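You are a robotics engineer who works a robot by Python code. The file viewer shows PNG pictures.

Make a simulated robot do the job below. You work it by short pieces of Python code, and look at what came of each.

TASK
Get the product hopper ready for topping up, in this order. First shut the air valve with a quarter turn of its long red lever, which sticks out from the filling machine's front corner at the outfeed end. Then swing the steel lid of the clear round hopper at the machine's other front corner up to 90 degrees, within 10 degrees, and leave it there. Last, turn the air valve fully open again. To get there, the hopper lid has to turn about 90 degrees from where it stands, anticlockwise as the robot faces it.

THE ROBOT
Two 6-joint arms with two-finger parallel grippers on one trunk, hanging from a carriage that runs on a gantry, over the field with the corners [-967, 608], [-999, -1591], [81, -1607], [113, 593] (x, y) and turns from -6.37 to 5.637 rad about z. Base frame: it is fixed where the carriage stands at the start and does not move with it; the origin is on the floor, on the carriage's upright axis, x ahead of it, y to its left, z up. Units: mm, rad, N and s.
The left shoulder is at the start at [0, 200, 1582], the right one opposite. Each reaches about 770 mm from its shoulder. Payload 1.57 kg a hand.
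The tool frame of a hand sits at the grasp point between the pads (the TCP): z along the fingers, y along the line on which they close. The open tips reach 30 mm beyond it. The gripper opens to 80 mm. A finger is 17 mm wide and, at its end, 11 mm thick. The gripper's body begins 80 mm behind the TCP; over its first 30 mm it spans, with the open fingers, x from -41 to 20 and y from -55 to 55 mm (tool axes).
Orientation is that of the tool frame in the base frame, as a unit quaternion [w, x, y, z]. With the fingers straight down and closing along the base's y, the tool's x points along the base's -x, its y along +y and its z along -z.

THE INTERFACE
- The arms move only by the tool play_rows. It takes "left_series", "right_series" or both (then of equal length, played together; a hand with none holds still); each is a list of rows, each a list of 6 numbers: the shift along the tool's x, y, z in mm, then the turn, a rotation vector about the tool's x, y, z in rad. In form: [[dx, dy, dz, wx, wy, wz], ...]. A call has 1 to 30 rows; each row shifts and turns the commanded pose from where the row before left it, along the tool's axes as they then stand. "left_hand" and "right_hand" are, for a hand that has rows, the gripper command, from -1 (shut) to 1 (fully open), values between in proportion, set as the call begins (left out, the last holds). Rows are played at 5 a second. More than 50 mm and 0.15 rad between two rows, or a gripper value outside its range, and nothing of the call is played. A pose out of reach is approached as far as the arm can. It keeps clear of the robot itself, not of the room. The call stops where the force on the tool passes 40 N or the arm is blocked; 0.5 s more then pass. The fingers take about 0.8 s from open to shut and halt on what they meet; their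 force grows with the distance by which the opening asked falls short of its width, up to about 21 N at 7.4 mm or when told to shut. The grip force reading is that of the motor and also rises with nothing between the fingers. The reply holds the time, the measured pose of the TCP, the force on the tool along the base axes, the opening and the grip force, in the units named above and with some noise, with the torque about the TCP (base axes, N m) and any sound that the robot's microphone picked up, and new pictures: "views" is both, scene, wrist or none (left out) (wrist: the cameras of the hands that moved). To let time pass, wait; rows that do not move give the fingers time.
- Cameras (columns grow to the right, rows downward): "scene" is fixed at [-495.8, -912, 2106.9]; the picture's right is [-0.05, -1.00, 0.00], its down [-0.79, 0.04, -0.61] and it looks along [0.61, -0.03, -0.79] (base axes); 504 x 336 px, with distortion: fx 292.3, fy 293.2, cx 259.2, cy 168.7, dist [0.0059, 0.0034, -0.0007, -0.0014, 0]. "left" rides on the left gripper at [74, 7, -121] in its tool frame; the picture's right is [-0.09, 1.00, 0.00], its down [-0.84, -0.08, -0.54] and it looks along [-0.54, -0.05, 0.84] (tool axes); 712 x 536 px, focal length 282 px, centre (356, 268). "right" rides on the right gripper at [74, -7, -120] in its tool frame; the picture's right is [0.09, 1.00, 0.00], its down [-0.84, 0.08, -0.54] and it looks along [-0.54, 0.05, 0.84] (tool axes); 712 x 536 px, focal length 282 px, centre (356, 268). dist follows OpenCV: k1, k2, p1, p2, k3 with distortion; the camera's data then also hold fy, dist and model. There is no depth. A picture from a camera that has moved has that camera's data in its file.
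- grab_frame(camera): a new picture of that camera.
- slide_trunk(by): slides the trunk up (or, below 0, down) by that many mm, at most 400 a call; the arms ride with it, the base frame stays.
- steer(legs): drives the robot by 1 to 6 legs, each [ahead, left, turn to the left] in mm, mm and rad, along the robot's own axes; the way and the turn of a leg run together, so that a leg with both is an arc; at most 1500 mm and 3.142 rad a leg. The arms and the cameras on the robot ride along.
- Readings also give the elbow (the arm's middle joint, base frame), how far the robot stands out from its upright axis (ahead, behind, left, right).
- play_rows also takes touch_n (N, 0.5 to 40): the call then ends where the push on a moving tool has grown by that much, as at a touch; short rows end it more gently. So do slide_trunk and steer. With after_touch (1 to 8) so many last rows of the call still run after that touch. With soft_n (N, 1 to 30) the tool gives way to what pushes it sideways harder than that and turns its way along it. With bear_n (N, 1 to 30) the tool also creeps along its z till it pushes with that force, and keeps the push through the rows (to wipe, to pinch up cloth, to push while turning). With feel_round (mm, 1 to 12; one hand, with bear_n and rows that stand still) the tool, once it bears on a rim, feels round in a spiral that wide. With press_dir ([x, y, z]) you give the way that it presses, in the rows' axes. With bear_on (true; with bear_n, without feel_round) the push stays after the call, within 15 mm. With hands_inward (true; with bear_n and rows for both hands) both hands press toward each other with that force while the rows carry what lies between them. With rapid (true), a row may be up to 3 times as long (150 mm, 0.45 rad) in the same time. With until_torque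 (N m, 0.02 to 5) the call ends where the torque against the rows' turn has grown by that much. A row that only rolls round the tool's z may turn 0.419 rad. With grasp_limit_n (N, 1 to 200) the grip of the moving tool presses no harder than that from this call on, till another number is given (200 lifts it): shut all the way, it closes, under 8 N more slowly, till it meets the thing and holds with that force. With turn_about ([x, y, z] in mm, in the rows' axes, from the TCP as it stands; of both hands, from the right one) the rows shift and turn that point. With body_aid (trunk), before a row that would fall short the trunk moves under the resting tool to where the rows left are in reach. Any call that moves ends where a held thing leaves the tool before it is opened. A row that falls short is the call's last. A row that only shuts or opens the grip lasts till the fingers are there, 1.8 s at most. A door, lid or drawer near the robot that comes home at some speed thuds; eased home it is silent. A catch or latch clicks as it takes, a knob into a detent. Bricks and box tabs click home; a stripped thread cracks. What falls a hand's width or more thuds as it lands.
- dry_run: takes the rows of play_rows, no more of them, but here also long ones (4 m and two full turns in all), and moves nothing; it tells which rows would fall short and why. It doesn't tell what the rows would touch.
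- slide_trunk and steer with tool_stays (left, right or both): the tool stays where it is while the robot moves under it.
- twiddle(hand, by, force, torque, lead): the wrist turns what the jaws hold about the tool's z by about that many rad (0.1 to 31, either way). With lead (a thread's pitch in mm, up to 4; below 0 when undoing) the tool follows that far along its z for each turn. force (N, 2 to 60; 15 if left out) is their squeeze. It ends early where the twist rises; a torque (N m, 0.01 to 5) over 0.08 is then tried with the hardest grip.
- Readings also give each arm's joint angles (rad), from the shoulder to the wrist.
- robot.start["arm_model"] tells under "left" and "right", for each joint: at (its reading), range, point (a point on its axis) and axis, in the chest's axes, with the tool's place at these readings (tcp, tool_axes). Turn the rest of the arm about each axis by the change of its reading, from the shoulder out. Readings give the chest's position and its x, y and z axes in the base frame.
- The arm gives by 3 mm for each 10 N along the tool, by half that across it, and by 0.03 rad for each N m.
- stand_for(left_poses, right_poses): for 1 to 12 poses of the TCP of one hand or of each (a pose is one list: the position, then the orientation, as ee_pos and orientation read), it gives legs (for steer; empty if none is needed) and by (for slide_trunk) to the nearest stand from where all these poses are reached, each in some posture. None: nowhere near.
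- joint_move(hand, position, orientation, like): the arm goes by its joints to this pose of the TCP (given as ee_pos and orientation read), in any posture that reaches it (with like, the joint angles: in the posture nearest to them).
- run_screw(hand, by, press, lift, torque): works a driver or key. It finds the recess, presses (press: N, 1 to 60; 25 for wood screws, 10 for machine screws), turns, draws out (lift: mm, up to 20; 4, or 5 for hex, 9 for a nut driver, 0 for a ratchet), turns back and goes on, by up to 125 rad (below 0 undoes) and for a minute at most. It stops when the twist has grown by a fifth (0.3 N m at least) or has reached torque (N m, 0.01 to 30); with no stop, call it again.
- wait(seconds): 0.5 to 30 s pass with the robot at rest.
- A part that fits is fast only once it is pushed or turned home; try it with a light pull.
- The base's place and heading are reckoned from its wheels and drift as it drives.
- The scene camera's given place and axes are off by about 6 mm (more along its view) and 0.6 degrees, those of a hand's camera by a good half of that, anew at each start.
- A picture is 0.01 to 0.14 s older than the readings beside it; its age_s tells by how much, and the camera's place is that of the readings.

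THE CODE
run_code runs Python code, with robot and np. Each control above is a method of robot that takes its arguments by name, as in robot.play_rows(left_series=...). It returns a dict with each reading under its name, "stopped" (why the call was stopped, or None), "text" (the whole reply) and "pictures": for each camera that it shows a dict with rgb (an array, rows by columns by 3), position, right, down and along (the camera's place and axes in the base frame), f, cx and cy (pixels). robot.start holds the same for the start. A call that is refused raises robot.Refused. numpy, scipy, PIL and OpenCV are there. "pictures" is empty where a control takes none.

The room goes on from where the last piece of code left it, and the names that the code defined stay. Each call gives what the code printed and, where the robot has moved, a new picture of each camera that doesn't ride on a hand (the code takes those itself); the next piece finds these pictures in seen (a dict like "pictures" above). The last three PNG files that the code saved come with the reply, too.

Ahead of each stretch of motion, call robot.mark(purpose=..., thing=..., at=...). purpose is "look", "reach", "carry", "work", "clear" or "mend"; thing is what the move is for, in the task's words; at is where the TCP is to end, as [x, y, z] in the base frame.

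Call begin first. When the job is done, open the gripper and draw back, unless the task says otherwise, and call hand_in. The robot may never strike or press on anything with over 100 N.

Request:
begin()

```text
The code runs in /workdir/runs/start0.
time: 0.0
left_ee_pos: [333.4, -40.0, 1007.8]
left_orientation: [-0.002, 0.0, 1.0, -0.001]
left_wrist_force: [-0.1, -0.4, 0.2]
left_ft_torque: [0.0, -0.02, -0.03]
left_finger_gap: 80.2
left_gripper_force: 0.0
left_joint angles: [-0.621, 0.852, 0.0, 0.04, 0.0, -0.892, 0.621]
left_elbow: [202.6, 52.9, 1406.8]
right_ee_pos: [164.3, -220.4, 889.3]
right_orientation: [0.0, 0.0, 1.0, 0.0]
right_wrist_force: [-0.3, -0.1, -0.1]
right_ft_torque: [0.01, 0.0, 0.03]
right_finger_gap: 80.2
right_gripper_force: 0.0
right_joint angles: [0.126, -0.134, 0.0, 1.094, 0.0, -0.96, -0.126]
right_elbow: [-4.0, -200.0, 1278.0]
trunk travel left (down, up): [-581.0, 55.0]
robot x, y, heading: [-0.3, 0.0, 0.005]
stands out: [386.0, 94.0, 288.0, 275.0]
chest position: [-0.2, -0.1, 1581.1]
chest axes: [[1.0, 0.0, 0.0], [0.0, 1.0, 0.0], [0.0, 0.0, 1.0]]
at 0 s; pictures: scene
```

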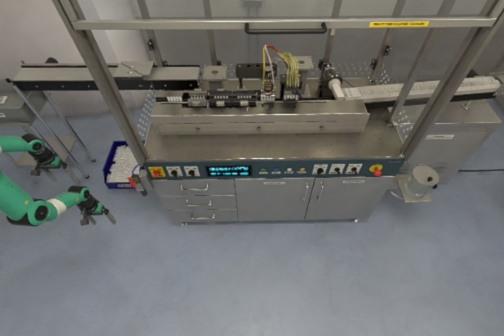

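```python
from PIL import Image
import cv2, json
print({k:v for k,v in robot.start.items() if k not in ('pictures','text')})
s=robot.grab_frame(camera='scene')
print(s.keys())
p=s['pictures']['scene']
print({k:v for k,v in p.items() if k!='rgb'})
im=Image.fromarray(p['rgb']); im.resize((1512,1008),Image.LANCZOS).save('scene0.png')
for c in ('left','right'):
    q=robot.grab_frame(camera=c)['pictures'][c]
    print({k:v for k,v in q.items() if k!='rgb'})
    Image.fromarray(q['rgb']).save(c+'0.png')
```

```text
{'stopped': None, 'time': 0.0, 'left_ee_pos': [333.4, -40.0, 1007.8], 'left_orientation': [-0.002, 0.0, 1.0, -0.001], 'left_wrist_force': [-0.1, -0.4, 0.2], 'left_ft_torque': [0.0, -0.02, -0.03], 'left_finger_gap': 80.2, 'left_gripper_force': 0.0, 'left_joint angles': [-0.621, 0.852, 0.0, 0.04, 0.0, -0.892, 0.621], 'left_elbow': [202.6, 52.9, 1406.8], 'right_ee_pos': [164.3, -220.4, 889.3], 'right_orientation': [0.0, 0.0, 1.0, 0.0], 'right_wrist_force': [-0.3, -0.1, -0.1], 'right_ft_torque': [0.01, 0.0, 0.03], 'right_finger_gap': 80.2, 'right_gripper_force': 0.0, 'right_joint angles': [0.126, -0.134, 0.0, 1.094, 0.0, -0.96, -0.126], 'right_elbow': [-4.0, -200.0, 1278.0], 'trunk travel left (down, up)': [-581.0, 55.0], 'robot x, y, heading': [-0.3, 0.0, 0.005], 'stands out': [386.0, 94.0, 288.0, 275.0], 'chest position': [-0.2, -0.1, 1581.1], 'chest axes': [[1.0, 0.0, 0.0], [0.0, 1.0, 0.0], [0.0, 0.0, 1.0]], 'arm_model': {'left': {'at': [-0.62134, 0.85102, 0.0, 0.03997, 0.0, -0.89256, 0.62134], 'range': [[-1.8675, 1.8675], [-1.15192, 2.16421], [0.0, 0.0], [0.03491, 2.56563], [-2.86234, 2.86234], [-0.95993, 2.00713], [-3.00197, 3.00197]], 'point': [[0.0, 199.6, 95.2], [0.0, 199.6, 0.0], [55.6, 159.8, -59.9], [203.1, 54.2, -174.5], [233.6, 32.3, -247.8], [334.7, -40.0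, -348.3], [334.6, -40.0, -418.3]], 'axis': [[0.0, 0.0, 1.0], [-0.5821, -0.8131, 0.0], [0.0, 0.0, 0.0], [-0.5821, -0.8131, 0.0], [-0.6323, 0.4527, 0.6287], [-0.5822, -0.8131, 0.0], [0.0012, -0.0009, 1.0]], 'slides': [False, False, False, False, False, False, False], 'tcp': [334.4, -39.8, -573.3], 'tool_axes': [[-1.0, 0.0, 0.0012], [0.0, 1.0, 0.0009], [-0.0012, 0.0009, -1.0]]}, 'right': {'at': [0.12497, -0.13439, 0.0, 1.09467, 0.0, -0.95993, -0.12514], 'range': [[-1.8675, 1.8675], [-1.15192, 2.16421], [0.0, 0.0], [0.03491, 2.56563], [-2.86234, 2.86234], [-0.95993, 2.00713], [-3.00197, 3.00197]], 'point': [[0.0, -199.6, 95.2], [0.0, -199.6, 0.0], [-12.1, -198.1, -90.0], [-7.4, -198.6, -304.6], [34.7, -203.9, -375.1], [164.7, -220.3, -466.8], [164.7, -220.3, -536.8]], 'axis': [[0.0, 0.0, -1.0], [-0.1247, -0.9922, 0.0], [0.0, 0.0, 0.0], [-0.1247, -0.9922, 0.0], [0.8129, -0.1022, -0.5733], [-0.1247, -0.9922, 0.0], [0.0003, -0.0001, -1.0]], 'slides': [False, False, False, False, False, False, False], 'tcp': [164.8, -220.3, -691.8], 'tool_axes': [[-1.0, -0.0002, -0.0003], [-0.0002, 1.0, -0.0001], [0.0003, -0.0001, -1.0]]}}}
dict_keys(['stopped', 'text', 'taken', 'pictures'])
{'position': array([-495.8, -912. , 2106.9]), 'right': array([-0.0476, -0.9989,  0.    ]), 'down': array([-0.7889,  0.0376, -0.6134]), 'along': array([ 0.6127, -0.0292, -0.7898]), 'f': 292.3, 'cx': 259.2, 'cy': 168.7, 'fy': 293.2, 'dist': array([ 0.0059,  0.0034, -0.0007, -0.0014,  0.    ]), 'model': 'radial', 'age_s': 0.064}
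{'position': array([ 261.4,  -33.4, 1128.2]), 'right': array([ 0.0914,  0.9958, -0.    ]), 'down': array([ 0.8373, -0.0769,  0.5413]), 'along': array([ 0.539 , -0.0496, -0.8408]), 'f': 282.5, 'cx': 356.0, 'cy': 268.0, 'age_s': 0.022}
{'position': array([  90.8, -227.8, 1009.9]), 'right': array([-9.250e-02,  9.957e-01,  4.000e-04]), 'down': array([0.8361, 0.0774, 0.543 ]), 'along': array([ 0.5406,  0.0505, -0.8397]), 'f': 282.5, 'cx': 356.0, 'cy': 268.0, 'age_s': 0.042}
at 0 s; pictures: scene0.png, left0.png, right0.png
```

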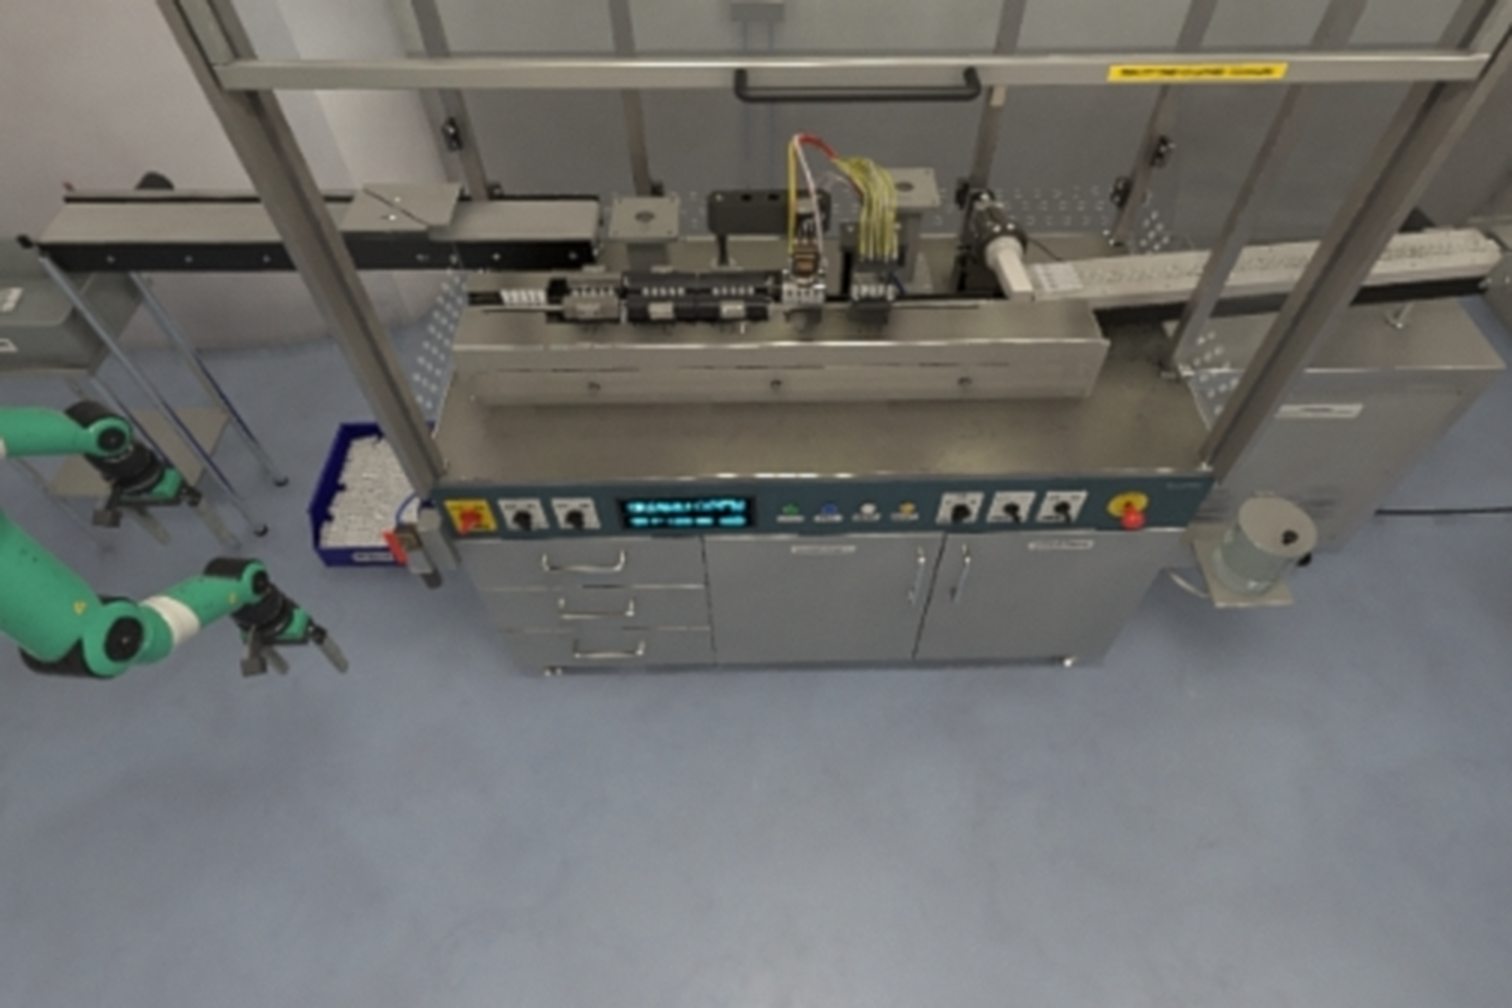

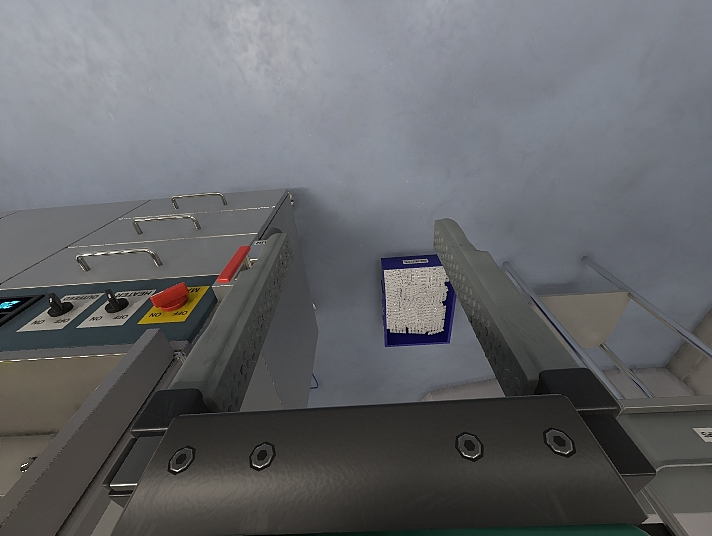

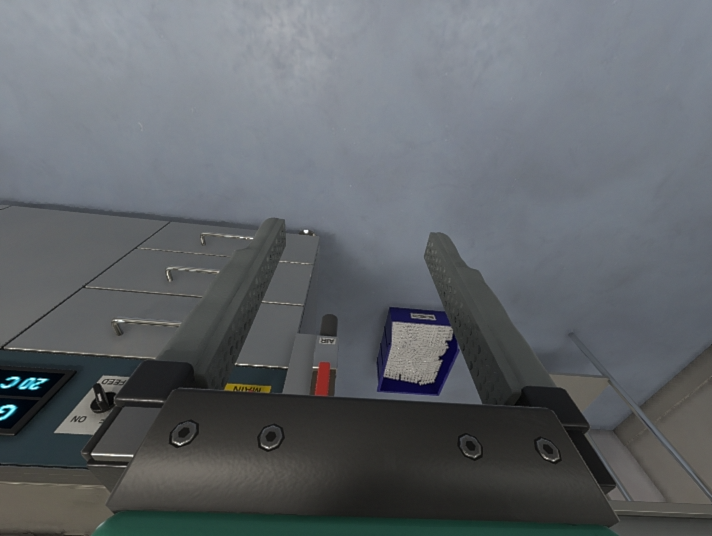

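```python
S0=p
L0=robot.grab_frame(camera='left')['pictures']['left']
R0=robot.grab_frame(camera='right')['pictures']['right']
def crop(pic,x0,y0,x1,y1,k,name=None,grid=True,step=10):
    rgb=pic['rgb'] if isinstance(pic,dict) else pic
    a=np.asarray(rgb)[y0:y1,x0:x1].astype(np.uint8)
    a=cv2.resize(a,None,fx=k,fy=k,interpolation=cv2.INTER_CUBIC)
    a=np.ascontiguousarray(a)
    if grid:
        for x in range((x0//step+1)*step,x1,step):
            X=int((x-x0+.5)*k); cv2.line(a,(X,0),(X,8),(255,255,0),1); cv2.putText(a,str(x),(X-12,20),cv2.FONT_HERSHEY_SIMPLEX,.38,(255,255,0),1)
        for y in range((y0//step+1)*step,y1,step):
            Y=int((y-y0+.5)*k); cv2.line(a,(0,Y),(8,Y),(255,255,0),1); cv2.putText(a,str(y),(10,Y+4),cv2.FONT_HERSHEY_SIMPLEX,.38,(255,255,0),1)
    if name: Image.fromarray(a).save(name)
    return a
# average frames for less grain
def avg(cam,n=8):
    ps=[robot.grab_frame(camera=cam)['pictures'][cam] for _ in range(n)]
    q=dict(ps[-1]); q['rgb']=np.mean([x['rgb'].astype(float) for x in ps],0).round().astype(np.uint8); return q
S0=avg('scene')
crop(S0,115,150,175,210,16,'a.png')
crop(S0,385,150,450,215,15,'b.png')
a=crop(R0,280,300,360,400,8); b=crop(L0,200,210,300,310,8)
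Image.fromarray(np.hstack([a,b])).save('c.png')
```

```text
at 0 s; pictures: a.png, b.png, c.png
```

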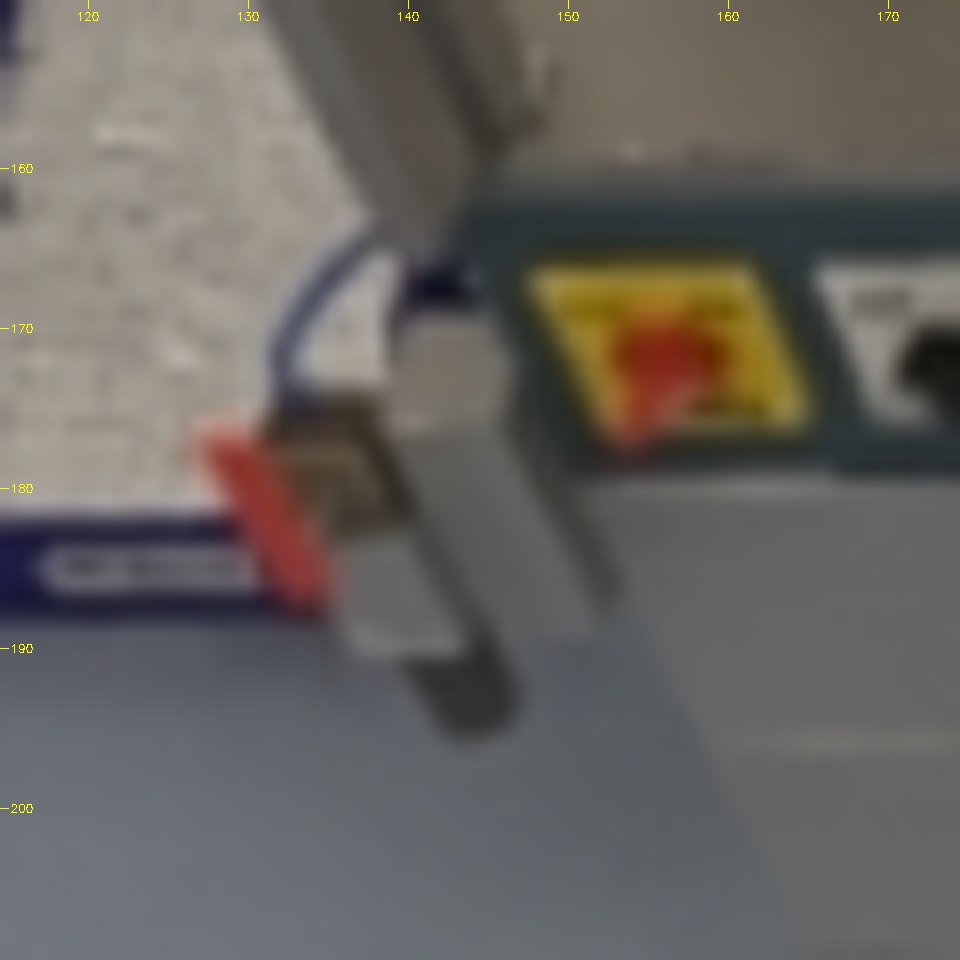

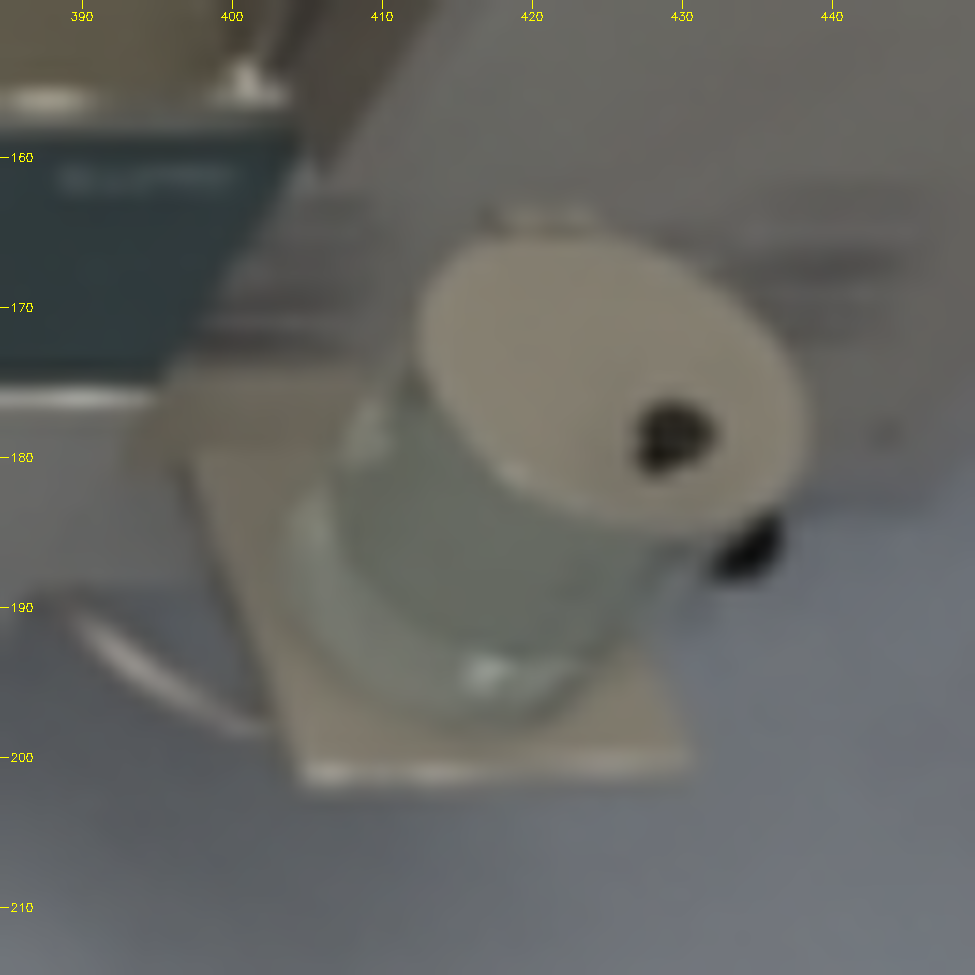

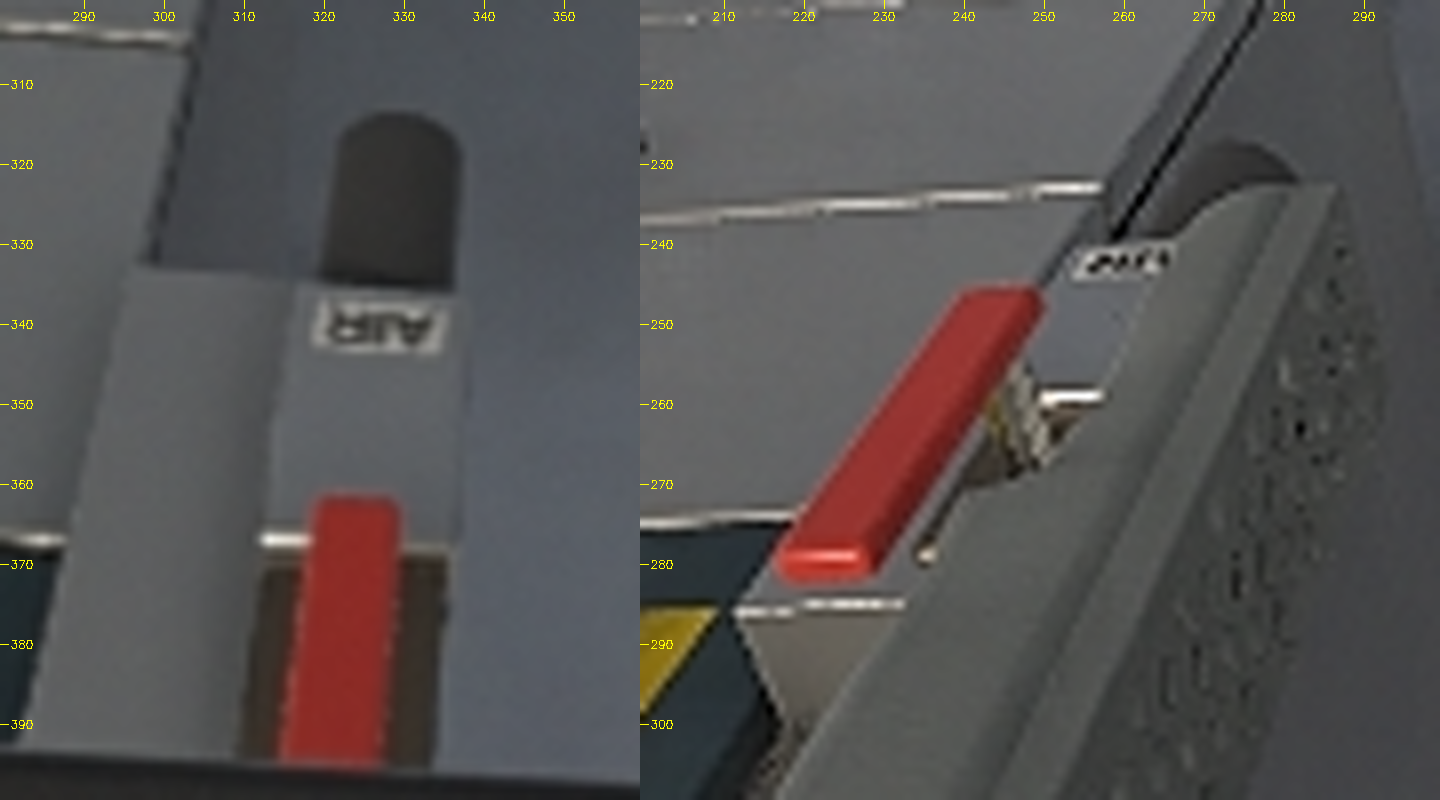

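```python
from scipy.spatial.transform import Rotation as Rot
np.set_printoptions(precision=3,suppress=True,linewidth=150)
def ray(P,u,v):
    fx=P['f']; fy=P.get('fy',fx)
    if 'dist' in P:
        K=np.array([[fx,0,P['cx']],[0,fy,P['cy']],[0,0,1]])
        x,y=cv2.undistortPoints(np.array([[[u,v]]],float),K,np.array(P['dist'],float))[0,0]
    else: x,y=(u-P['cx'])/fx,(v-P['cy'])/fy
    d=np.array(P['along'])+x*np.array(P['right'])+y*np.array(P['down'])
    return np.array(P['position'],float),d/np.linalg.norm(d)
def proj(P,X):
    X=np.atleast_2d(X)-np.array(P['position'])
    c=np.stack([X@np.array(P['right']),X@np.array(P['down']),X@np.array(P['along'])],1)
    fx=P['f']; fy=P.get('fy',fx)
    K=np.array([[fx,0,P['cx']],[0,fy,P['cy']],[0,0,1]])
    return cv2.projectPoints(c,np.zeros(3),np.zeros(3),K,np.array(P.get('dist',np.zeros(5)),float))[0][:,0]
def tri(*obs):
    A=np.zeros((3,3));b=np.zeros(3);rs=[]
    for P,u,v in obs:
        o,d=ray(P,u,v);M=np.eye(3)-np.outer(d,d);A+=M;b+=M@o;rs.append((o,M))
    X=np.linalg.solve(A,b)
    return X,[round(float(np.linalg.norm(M@(X-o))),1) for o,M in rs]
def onplane(P,u,v,ax,val):
    o,d=ray(P,u,v); return o+d*(val-o[ax])/d[ax]
print('lever bottom',tri((R0,324,361.5),(L0,244.5,245.5)),tri((R0,324,361.5),(L0,244.5,245.5),(S0,134,187.5)))
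print('lever top',tri((L0,222.5,279),(S0,129,177)))
print('AIR',tri((R0,327,340.5),(L0,260.5,242)))
print('filter',tri((R0,329.5,314),(L0,274,227),(S0,144,195.5)))
for c,(P) in (('L',L0),('R',R0)):
    pass
print(proj(S0,[[164.3,-220.4,859.3],[333.4,-40,977.8]]))
crop(L0,0,170,340,400,4,'a.png',step=20)
crop(R0,0,190,360,470,4,'b.png',step=20)
crop(S0,130,140,290,240,9,'c.png')
```

```text
lever bottom (array([ 471.056, -243.628,  705.422]), [1.5, 1.5]) (array([ 474.33 , -242.414,  709.358]), [4.7, 5.6, 9.7])
lever top (array([ 479.998, -243.668,  804.693]), [8.5, 8.5])
AIR (array([ 501.209, -244.517,  633.488]), [0.5, 0.5])
filter (array([ 514.552, -242.523,  553.878]), [6.9, 8.8, 13.9])
[[104.4   226.747]
 [ 64.392 183.88 ]]
at 0 s; pictures: a.png, b.png, c.png
```

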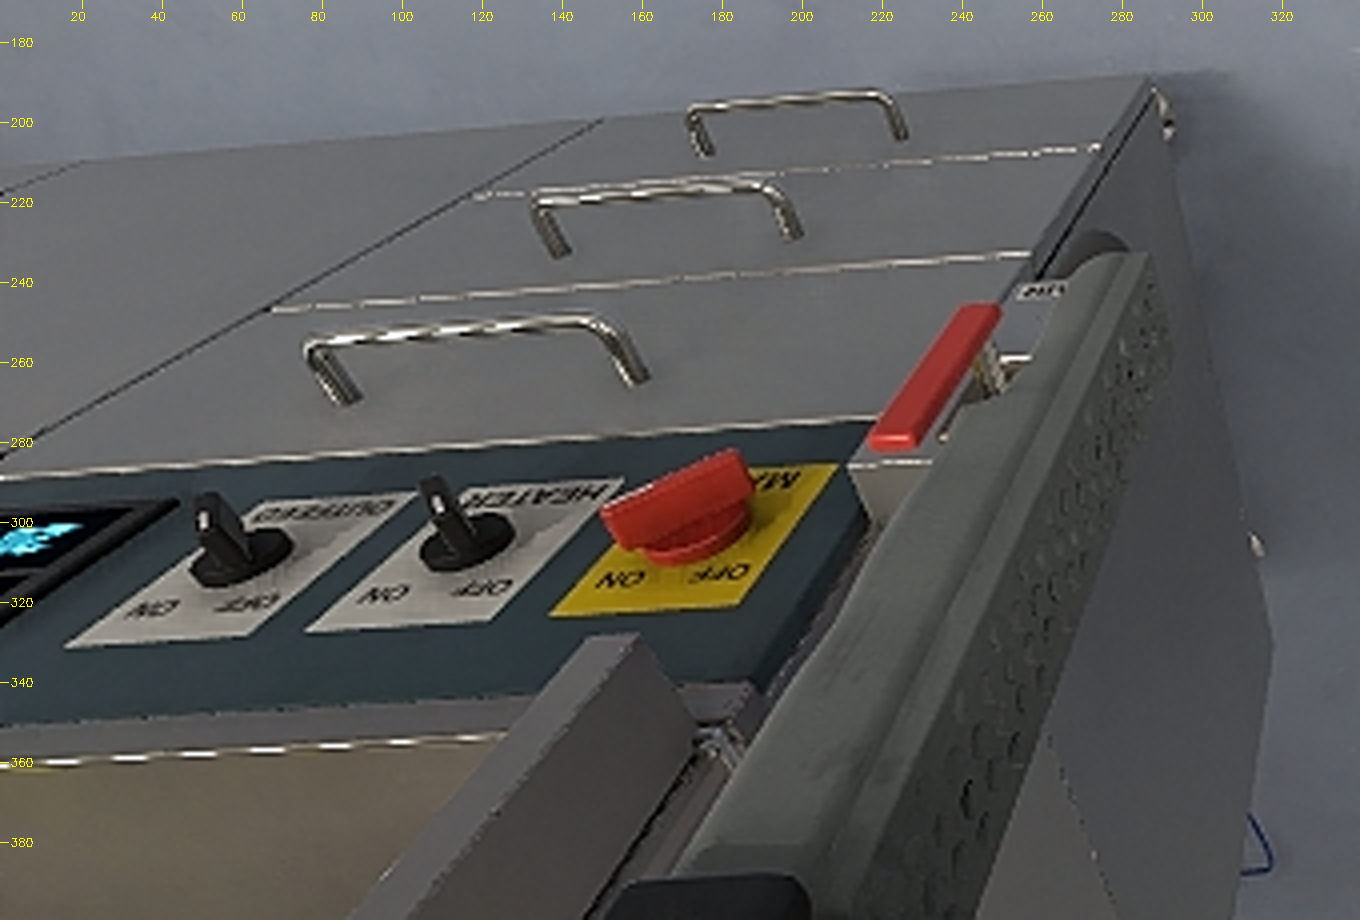

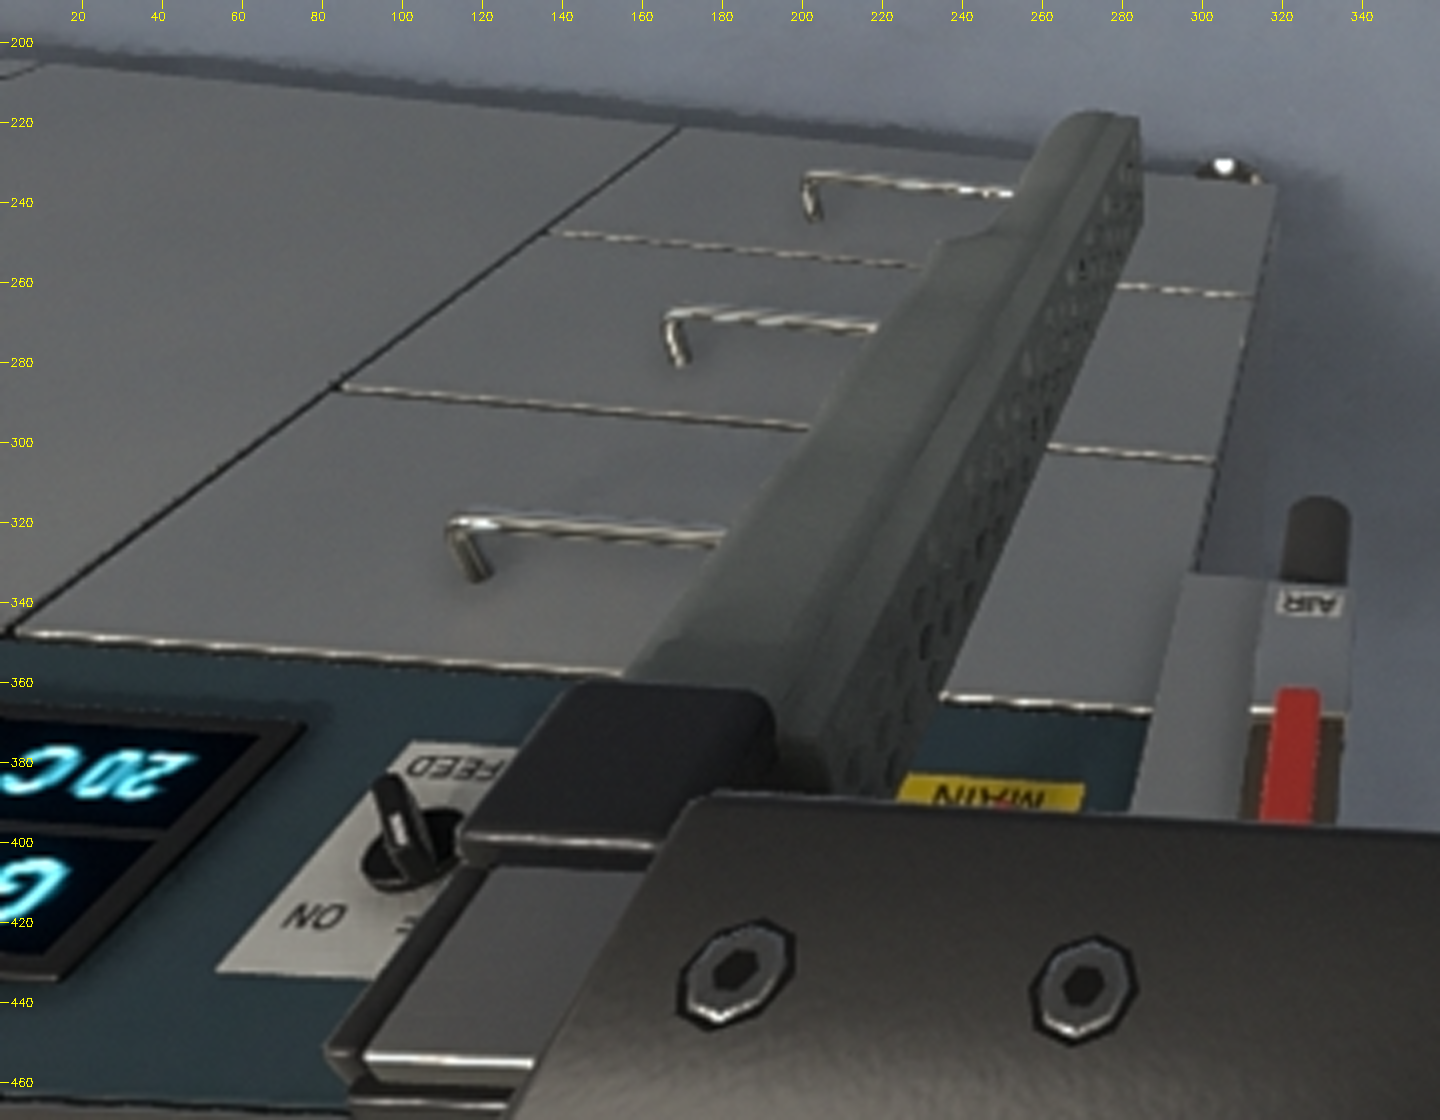

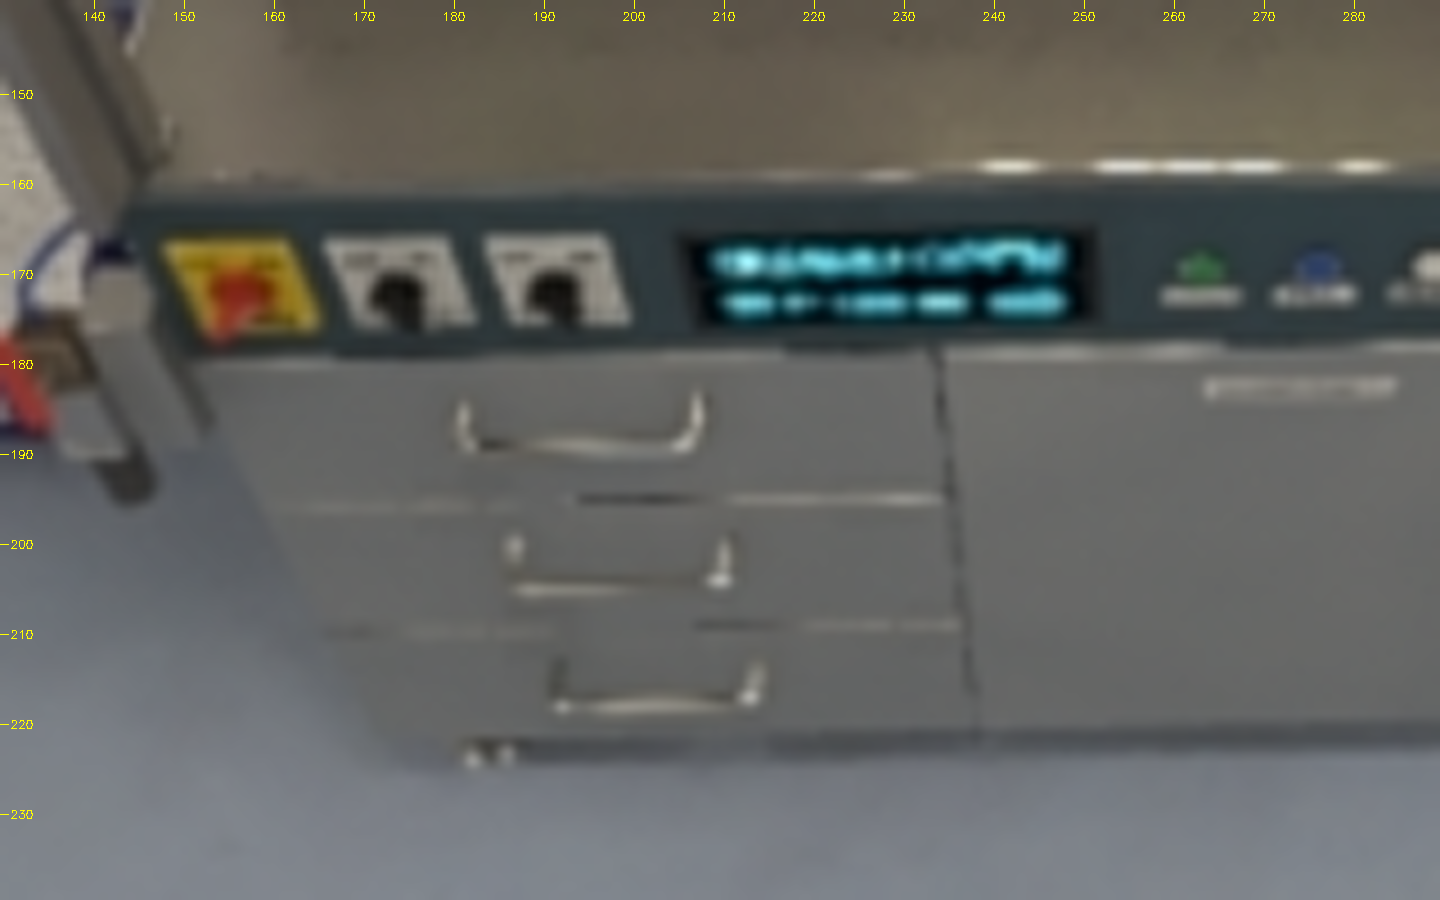

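```python
from scipy.optimize import least_squares
def adj(P,w,t):
    Q=dict(P);R=Rot.from_rotvec(w).as_matrix()
    for k in('right','down','along'):Q[k]=R@np.array(P[k])
    Q['position']=np.array(P['position'])+t;return Q
obs=[((86,269),(119.5,333),(207,183.5)),((139.5,232.5),(169.5,280),(210,199.3)),((176,207.5),(203,244),(213.7,213)),
((66,247),(83,285.5),(235,194.8)),((117,218.5),(135,247),(236.7,209)),((150,199),(170,221),(238.3,221.7)),
((209,285),(270.5,385),(152.3,176.8)),((15.5,331),(53,432),(196.8,165.5)),((244.5,245.5),(324,361.5),(134,187.7))]
X0=np.array([tri((L0,*a),(R0,*b),(S0,*c))[0] for a,b,c in obs])
def res(z):
    cs=[adj(P,z[6*i:6*i+3],z[6*i+3:6*i+6]) for i,P in enumerate((L0,R0,S0))]
    X=z[18:].reshape(-1,3);r=[]
    for i,P in enumerate(cs): r+=list(((proj(P,X)-np.array([o[i] for o in obs]))/0.5).ravel())
    for i,(a,b) in enumerate(((.004,2.5),(.004,2.5),(.007,6))): r+=list(z[6*i:6*i+3]/a)+list(z[6*i+3:6*i+6]/b)
    n=np.array([np.cos(-.0146),np.sin(-.0146),0]); d=X[:6]@n; r+=list((d-d.mean())/2)
    return np.array(r)
sol=least_squares(res,np.r_[np.zeros(18),X0.ravel()],x_scale='jac')
print(sol.x[:18].reshape(3,6),sol.x[18:].reshape(-1,3),sol.cost)
La,Ra,Sa=[adj(P,sol.x[6*i:6*i+3],sol.x[6*i+3:6*i+6]) for i,P in enumerate((L0,R0,S0))]
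print('lever top',tri((La,222.5,279),(Sa,129,177)))
print('lever corners', [onplane(La,u,v,0,sol.x[-3]) for u,v in ((217,278),(227.5,277.5),(239.5,245.5),(249,245))])
print('stem',[onplane(La,u,v,1,sol.x[-2]) for u,v in ((245,257),(248,266))])
print('bracket top corner',tri((La,211.5,286),(Sa,146,176)))
for z in (700,750,800,850,900): print(z,'lid',onplane(Sa,425.2,175.2,2,z),'knob',onplane(Sa,429.5,178.5,2,z+25),'hinge',onplane(Sa,421,164.5,2,z),'plate',onplane(Sa,405,201,2,z-150),onplane(Sa,431,200,2,z-150),onplane(Sa,397,180,2,z-150))
print('panel right',onplane(Sa,395,176,0,535),onplane(Sa,405,158,0,535))
```

```text
[[-0.001  0.001 -0.005  0.323 -0.698  0.192]
 [ 0.002 -0.001  0.004  0.46   0.584  0.12 ]
 [-0.003  0.004  0.003 -4.512  0.658 -1.796]] [[ 532.81  -639.824  622.7  ]
 [ 531.521 -638.641  448.264]
 [ 531.524 -640.758  263.731]
 [ 532.119 -805.422  493.058]
 [ 531.642 -805.527  311.197]
 [ 529.607 -806.683  135.303]
 [ 540.38  -332.234  709.404]
 [ 536.855 -608.459  803.18 ]
 [ 466.239 -241.66   711.569]] 11.973135716912614
lever top (array([ 472.743, -244.722,  801.59 ]), [1.5, 1.5])
lever corners [array([ 466.239, -248.718,  805.29 ]), array([ 466.239, -233.312,  806.19 ]), array([ 466.239, -250.888,  709.327]), array([ 466.239, -234.139,  710.548])]
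stem [array([ 481.609, -241.66 ,  722.849]), array([ 498.954, -241.66 ,  723.588])]
bracket top corner (array([ 523.846, -308.22 ,  739.14 ]), [0.4, 0.4])
700 lid [  488.532 -1952.839   700.   ] knob [  446.492 -1950.003   725.   ] hinge [  569.647 -1958.845   700.   ] plate [  404.867 -1861.565   550.   ] [  405.019 -2025.461   550.   ] [  563.912 -1864.841   550.   ]
750 lid [  453.345 -1915.778   750.   ] knob [  412.19  -1912.373   775.   ] hinge [  531.573 -1921.57    750.   ] plate [  375.764 -1831.013   600.   ] [  375.91 -1989.64   600.  ] [  529.695 -1834.184   600.   ]
800 lid [  418.157 -1878.717   800.   ] knob [  377.888 -1874.743   825.   ] hinge [  493.499 -1884.295   800.   ] plate [  346.66  -1800.461   650.   ] [  346.802 -1953.818   650.   ] [  495.478 -1803.527   650.   ]
850 lid [  382.97  -1841.655   850.   ] knob [  343.586 -1837.113   875.   ] hinge [  455.425 -1847.02    850.   ] plate [  317.557 -1769.91    700.   ] [  317.694 -1917.997   700.   ] [  461.261 -1772.87    700.   ]
900 lid [  347.782 -1804.594   900.   ] knob [  309.284 -1799.483   925.   ] hinge [  417.351 -1809.745   900.   ] plate [  288.453 -1739.358   750.   ] [  288.585 -1882.175   750.   ] [  427.044 -1742.213   750.   ]
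panel right [  535.    -1809.199   636.924] [  535.    -1801.397   812.22 ]
at 0 s; pictures: none, as the robot has not moved
```

```python
AM=robot.start['arm_model']
def fk(q,hand='right',full=False):
    m=AM[hand];R=np.eye(3);t=np.zeros(3);pts=[]
    for i in range(7):
        a=np.array(m['axis'][i]);pt=np.array(m['point'][i]);pts.append(R@pt+t)
        if not a.any():continue
        Ri=Rot.from_rotvec(a/np.linalg.norm(a)*(q[i]-m['at'][i])).as_matrix()
        t=t+R@(pt-Ri@pt);R=R@Ri
    out=(R@np.array(m['tcp'])+t,R@Rot.from_matrix(np.array(m['tool_axes']).T).as_matrix())
    return out+(pts,) if full else out
def ik(p,R,chest,q0,hand='right',head=0):
    Rz=Rot.from_euler('z',head).as_matrix();p=Rz.T@(np.array(p)-chest);R=Rz.T@R
    idx=[0,1,3,4,5,6];rg=np.array(AM[hand]['range'])[idx]
    def f(x):
        q=np.zeros(7);q[idx]=x;a,b=fk(q,hand);return np.r_[a-p,200*Rot.from_matrix(b@R.T).as_rotvec()]
    s=least_squares(f,np.clip(np.array(q0)[idx],rg[:,0]+1e-4,rg[:,1]-1e-4),bounds=(rg[:,0],rg[:,1]))
    q=np.zeros(7);q[idx]=s.x;return q,float(np.linalg.norm(s.fun))
def q2R(q):return Rot.from_quat([q[1],q[2],q[3],q[0]]).as_matrix()
def R2q(R):x,y,z,w=Rot.from_matrix(R).as_quat();return [w,x,y,z]
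def pose(r,h='right'):return np.array(r[h+'_ee_pos'],float),q2R(r[h+'_orientation'])
Rdown=np.diag([-1.,1,-1])
def Rtool(pitch,yaw=0,roll=0):return Rot.from_euler('z',yaw).as_matrix()@Rot.from_euler('y',-pitch).as_matrix()@Rdown@Rot.from_euler('z',roll).as_matrix()
def torows(p,R,poses):
    rows=[]
    for a,b in poses:
        rows.append([float(x) for x in np.r_[R.T@(a-p),Rot.from_matrix(R.T@b).as_rotvec()]]);p,R=a,b
    return rows
def ease(n,k=3):
    w=np.array([min(i+1,n-i,k+1) for i in range(n)],float);return np.cumsum(w)/w.sum()
def line(p,R,p1,R1,n,k=2):
    w=Rot.from_matrix(R.T@R1).as_rotvec()
    return [(p+(np.array(p1)-p)*s,R@Rot.from_rotvec(w*s).as_matrix()) for s in ease(n,k)]
def show(r):
    print({k:r[k] for k in r if k in('stopped','time','robot x, y, heading','chest position') or k.startswith('right_') or 'sound' in k})
YAW=-0.0146
cur=robot.start
p0,Rs=pose(cur)
q=cur['right_joint angles']
for zs in (1181,1160,1140):
    print(zs)
    for P_,R_ in (([350,-242,785],Rtool(np.pi/2,YAW)),([456,-242,785],Rtool(np.pi/2,YAW)),([456,-304,723],Rtool(np.pi/2,YAW,np.pi/2)),([456,-180,723],Rtool(np.pi/2,YAW,-np.pi/2)),([260,-260,800],Rtool(np.pi/2,YAW))):
        print(ik(P_,R_,np.array([0,0,zs]),[0,0,1,0,.5,0,0][:3]+[1,0,.5,0]))
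rows=torows(p0,Rs,line(p0,Rs,[350,-242,785],Rtool(np.pi/2,YAW),14))
print(robot.dry_run(right_series=rows)['text'])
print(robot.stand_for(right_poses=[[456,-242,785]+R2q(Rtool(np.pi/2,YAW)),[456,-304,723]+R2q(Rtool(np.pi/2,YAW,np.pi/2))])['text'])
```

```text
1181
(array([ 0.303, -0.386,  0.   ,  1.65 , -0.777,  0.418,  0.732]), 3.32940211358181e-13)
(array([ 0.168, -0.06 ,  0.   ,  1.375, -0.549,  0.297,  0.529]), 1.6226049772796994e-13)
(array([ 0.412,  0.158,  0.   ,  0.791, -0.625,  0.724,  2.066]), 2.009900166464247e-13)
(array([-0.099,  0.072,  0.   ,  0.911,  0.202,  0.598, -1.738]), 1.7707138972452145e-13)
(array([ 1.021, -0.597,  0.   ,  1.819, -1.358,  1.044,  1.164]), 1.511669505337157e-13)
1160
(array([ 0.303, -0.413,  0.   ,  1.762, -0.934,  0.362,  0.902]), 1.806656673994681e-12)
(array([ 0.168, -0.085,  0.   ,  1.496, -0.77 ,  0.221,  0.758]), 3.720857738913709e-13)
(array([ 0.412,  0.085,  0.   ,  1.007, -0.739,  0.613,  2.212]), 2.8210937088573464e-13)
(array([-0.099,  0.01 ,  0.   ,  1.101,  0.25 ,  0.473, -1.794]), 1.6156801196024117e-13)
(array([ 1.021, -0.627,  0.   ,  1.926, -1.403,  1.03 ,  1.253]), 2.1040103165350567e-12)
1140
(array([ 0.303, -0.434,  0.   ,  1.863, -1.128,  0.321,  1.107]), 2.4647092874977566e-13)
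(array([ 0.168, -0.103,  0.   ,  1.601, -1.132,  0.169,  1.126]), 2.868743133656246e-13)
(array([ 0.412,  0.037,  0.   ,  1.166, -0.864,  0.535,  2.36 ]), 1.390952566855632e-13)
(array([-0.098, -0.033,  0.   ,  1.249,  0.315,  0.372, -1.866]), 2.109461568646796e-13)
(array([ 1.021, -0.651,  0.   ,  2.024, -1.447,  1.019,  1.338]), 2.281594755967232e-12)
right hand would fall short: row 5, 6, 7, 8, 9, 10, 11, 12, 13, 14 (row 5: the arm is stretched; short by 8.0 mm and 0.052 rad; the last pose is in reach with the trunk moved by -350.0 mm; with body_aid the robot looks for a place from which the rows are in reach)
legs: []
by: -500.0
at 0 s; pictures: scene
```

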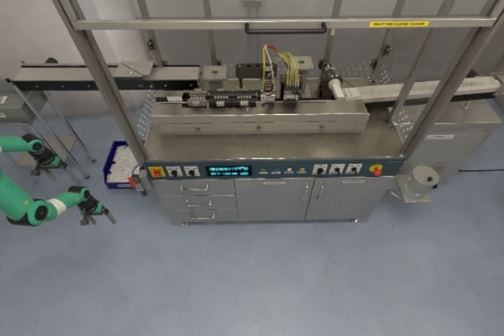

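```python
robot.mark(purpose='reach',thing='red lever of the air valve',at=[455,-242,785])
cur=robot.slide_trunk(by=-105); show(cur)
p0,Rs=pose(cur)
ps=line(p0,Rs,[275,-234.5,786],Rtool(0.68,-0.125),8)
q=cur['right_joint angles']
for a,b in ps:
    q,e=ik(a,b,np.array(cur['chest position']),q);print(q,round(e,2))
print(ik(a,b,np.array([0,0,1185]),q))
rows=torows(p0,Rs,ps);print(np.array(rows))
print(robot.dry_run(right_series=rows)['text'])
```

```text
{'stopped': None, 'time': 1.9, 'right_ee_pos': [165.4, -220.2, 785.2], 'right_orientation': [0.0, 0.0, 1.0, 0.0], 'right_wrist_force': [-0.6, -0.7, -0.1], 'right_ft_torque': [0.01, 0.03, -0.02], 'right_finger_gap': 80.2, 'right_gripper_force': 0.0, 'right_joint angles': [0.126, -0.136, 0.0, 1.1, 0.0, -0.963, -0.126], 'right_elbow': [-6.2, -198.4, 1173.7], 'robot x, y, heading': [-0.3, 0.0, 0.005], 'chest position': [-1.0, -0.7, 1476.8]}
[ 0.122 -0.137  0.     1.098  0.003 -0.923 -0.117] 0.0
[ 0.128 -0.148  0.     1.101  0.008 -0.84  -0.113] 0.0
[ 0.134 -0.157  0.     1.085  0.018 -0.701 -0.106] 0.0
[ 0.136 -0.153  0.     1.038  0.028 -0.546 -0.097] 0.0
[ 0.136 -0.133  0.     0.958  0.039 -0.371 -0.087] 0.0
[ 0.131 -0.092  0.     0.83   0.053 -0.171 -0.078] 0.0
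[ 0.125 -0.044  0.     0.7    0.168 -0.014 -0.175] 0.0
[ 0.122 -0.008  0.     0.609  0.026  0.078 -0.023] 0.0
(array([ 0.127, -0.553,  0.   ,  2.336,  0.001, -0.96 , -0.002]), 31.75338533502452)
[[ -6.089  -0.794  -0.044   0.002  -0.038   0.007]
 [-12.183  -1.507   0.374   0.005  -0.075   0.013]
 [-18.208  -2.011   1.949   0.007  -0.113   0.02 ]
 [-17.907  -1.628   4.008   0.007  -0.113   0.02 ]
 [-17.368  -1.239   6.016   0.007  -0.113   0.02 ]
 [-16.598  -0.849   7.948   0.007  -0.113   0.02 ]
 [-10.404  -0.309   6.518   0.005  -0.075   0.013]
 [ -4.943  -0.07    3.643   0.002  -0.038   0.007]]
every row is in reach
at 2 s; pictures: scene
```

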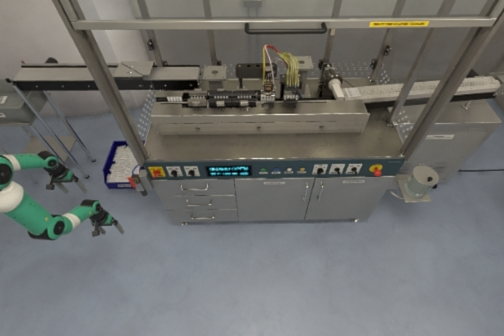

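```python
for x,z,th in ((275,800,.8),(290,810,.85),(290,820,.9),(300,830,.95),(270,805,.85)):
    P_=[x,-200-x*np.tan(.125),z];R_=Rtool(th,-.125)
    print(x,z,th,ik(P_,R_,np.array([0,0,1476.8]),[.125,0,0,.7,0,0,0]),ik(P_,R_,np.array([0,0,1182]),[.125,-.5,0,2.2,0,-.8,0]))
```

```text
275 800 0.8 (array([ 0.129, -0.055,  0.   ,  0.627, -0.012,  0.228,  0.009]), 6.978734592852627e-11) (array([ 0.128, -0.567,  0.   ,  2.402,  0.002, -0.96 , -0.003]), 16.67814600210634)
290 810 0.85 (array([ 0.128, -0.041,  0.   ,  0.627, -0.01 ,  0.264,  0.007]), 2.38712521248128e-13) (array([ 0.128, -0.525,  0.   ,  2.399,  0.002, -0.96 , -0.003]), 14.335723224556984)
290 820 0.9 (array([ 0.129, -0.077,  0.   ,  0.682, -0.01 ,  0.295,  0.007]), 1.9308189919760404e-13) (array([ 0.128, -0.531,  0.   ,  2.433,  0.003, -0.96 , -0.003]), 9.281570493431808)
300 830 0.95 (array([ 0.128, -0.073,  0.   ,  0.687, -0.009,  0.336,  0.006]), 2.561053173238933e-13) (array([ 0.128, -0.503,  0.   ,  2.44 ,  0.003, -0.96 , -0.004]), 6.00079579536069)
270 805 0.85 (array([ 0.129, -0.074,  0.   ,  0.615, -0.01 ,  0.31 ,  0.007]), 2.603444547147943e-13) (array([ 0.128, -0.585,  0.   ,  2.434,  0.003, -0.96 , -0.004]), 8.619604513083237)
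at 2 s; pictures: none, as the robot has not moved
```

```python
x,z,th=290,823,.96
P_=[x,-200-x*np.tan(.125),z];R_=Rtool(th,-.125)
a1=ik(P_,R_,np.array([0,0,1476.8]),[.125,0,0,.7,0,0,0]);a2=ik(P_,R_,np.array([0,0,1184]),[.125,-.5,0,2.2,0,-.8,0]);print(a1,a2)
rows=torows(p0,Rs,line(p0,Rs,P_,R_,9))
t=robot.dry_run(right_series=rows)['text'];print(t)
if a1[1]<.1 and a2[1]<.1 and 'every row' in t:
    cur=robot.play_rows(right_series=rows,right_hand=0.3);show(cur)
    if not cur['stopped']:
        cur=robot.slide_trunk(by=1184-cur['chest position'][2],tool_stays='right');show(cur)
    R1=avg('right',4);Image.fromarray(R1['rgb']).save('a.png')
    crop(R1,290,220,420,380,6,'b.png')
```

```text
(array([ 0.129, -0.042,  0.   ,  0.561, -0.008,  0.441,  0.005]), 3.2614847109848027e-13) (array([ 0.129, -0.533,  0.   ,  2.439,  0.004, -0.947, -0.004]), 2.2202018860908144e-13)
every row is in reach
{'stopped': None, 'time': 3.8, 'right_ee_pos': [260.6, -232.6, 813.6], 'right_orientation': [0.356, 0.043, 0.933, -0.025], 'right_wrist_force': [0.1, 0.0, 0.1], 'right_ft_torque': [-0.02, -0.02, 0.01], 'right_finger_gap': 52.1, 'right_gripper_force': 0.1, 'right_joint angles': [0.14, -0.199, 0.0, 0.969, 0.354, -0.042, -0.396], 'right_elbow': [-28.0, -195.9, 1171.2], 'robot x, y, heading': [-0.3, 0.0, 0.005], 'chest position': [-1.0, -0.7, 1476.8]}
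{'stopped': None, 'time': 6.5, 'right_ee_pos': [259.7, -233.0, 813.7], 'right_orientation': [0.356, 0.042, 0.933, -0.024], 'right_wrist_force': [0.8, -0.5, -0.1], 'right_ft_torque': [0.0, -0.02, -0.01], 'right_finger_gap': 52.1, 'right_gripper_force': 0.1, 'right_joint angles': [0.143, -0.211, 0.0, 0.997, 0.333, -0.059, -0.375], 'right_elbow': [-29.6, -194.8, 1171.8], 'robot x, y, heading': [-0.3, 0.0, 0.005], 'chest position': [-0.3, 0.1, 1473.9]}
at 6 s; pictures: scene, a.png, b.png
```

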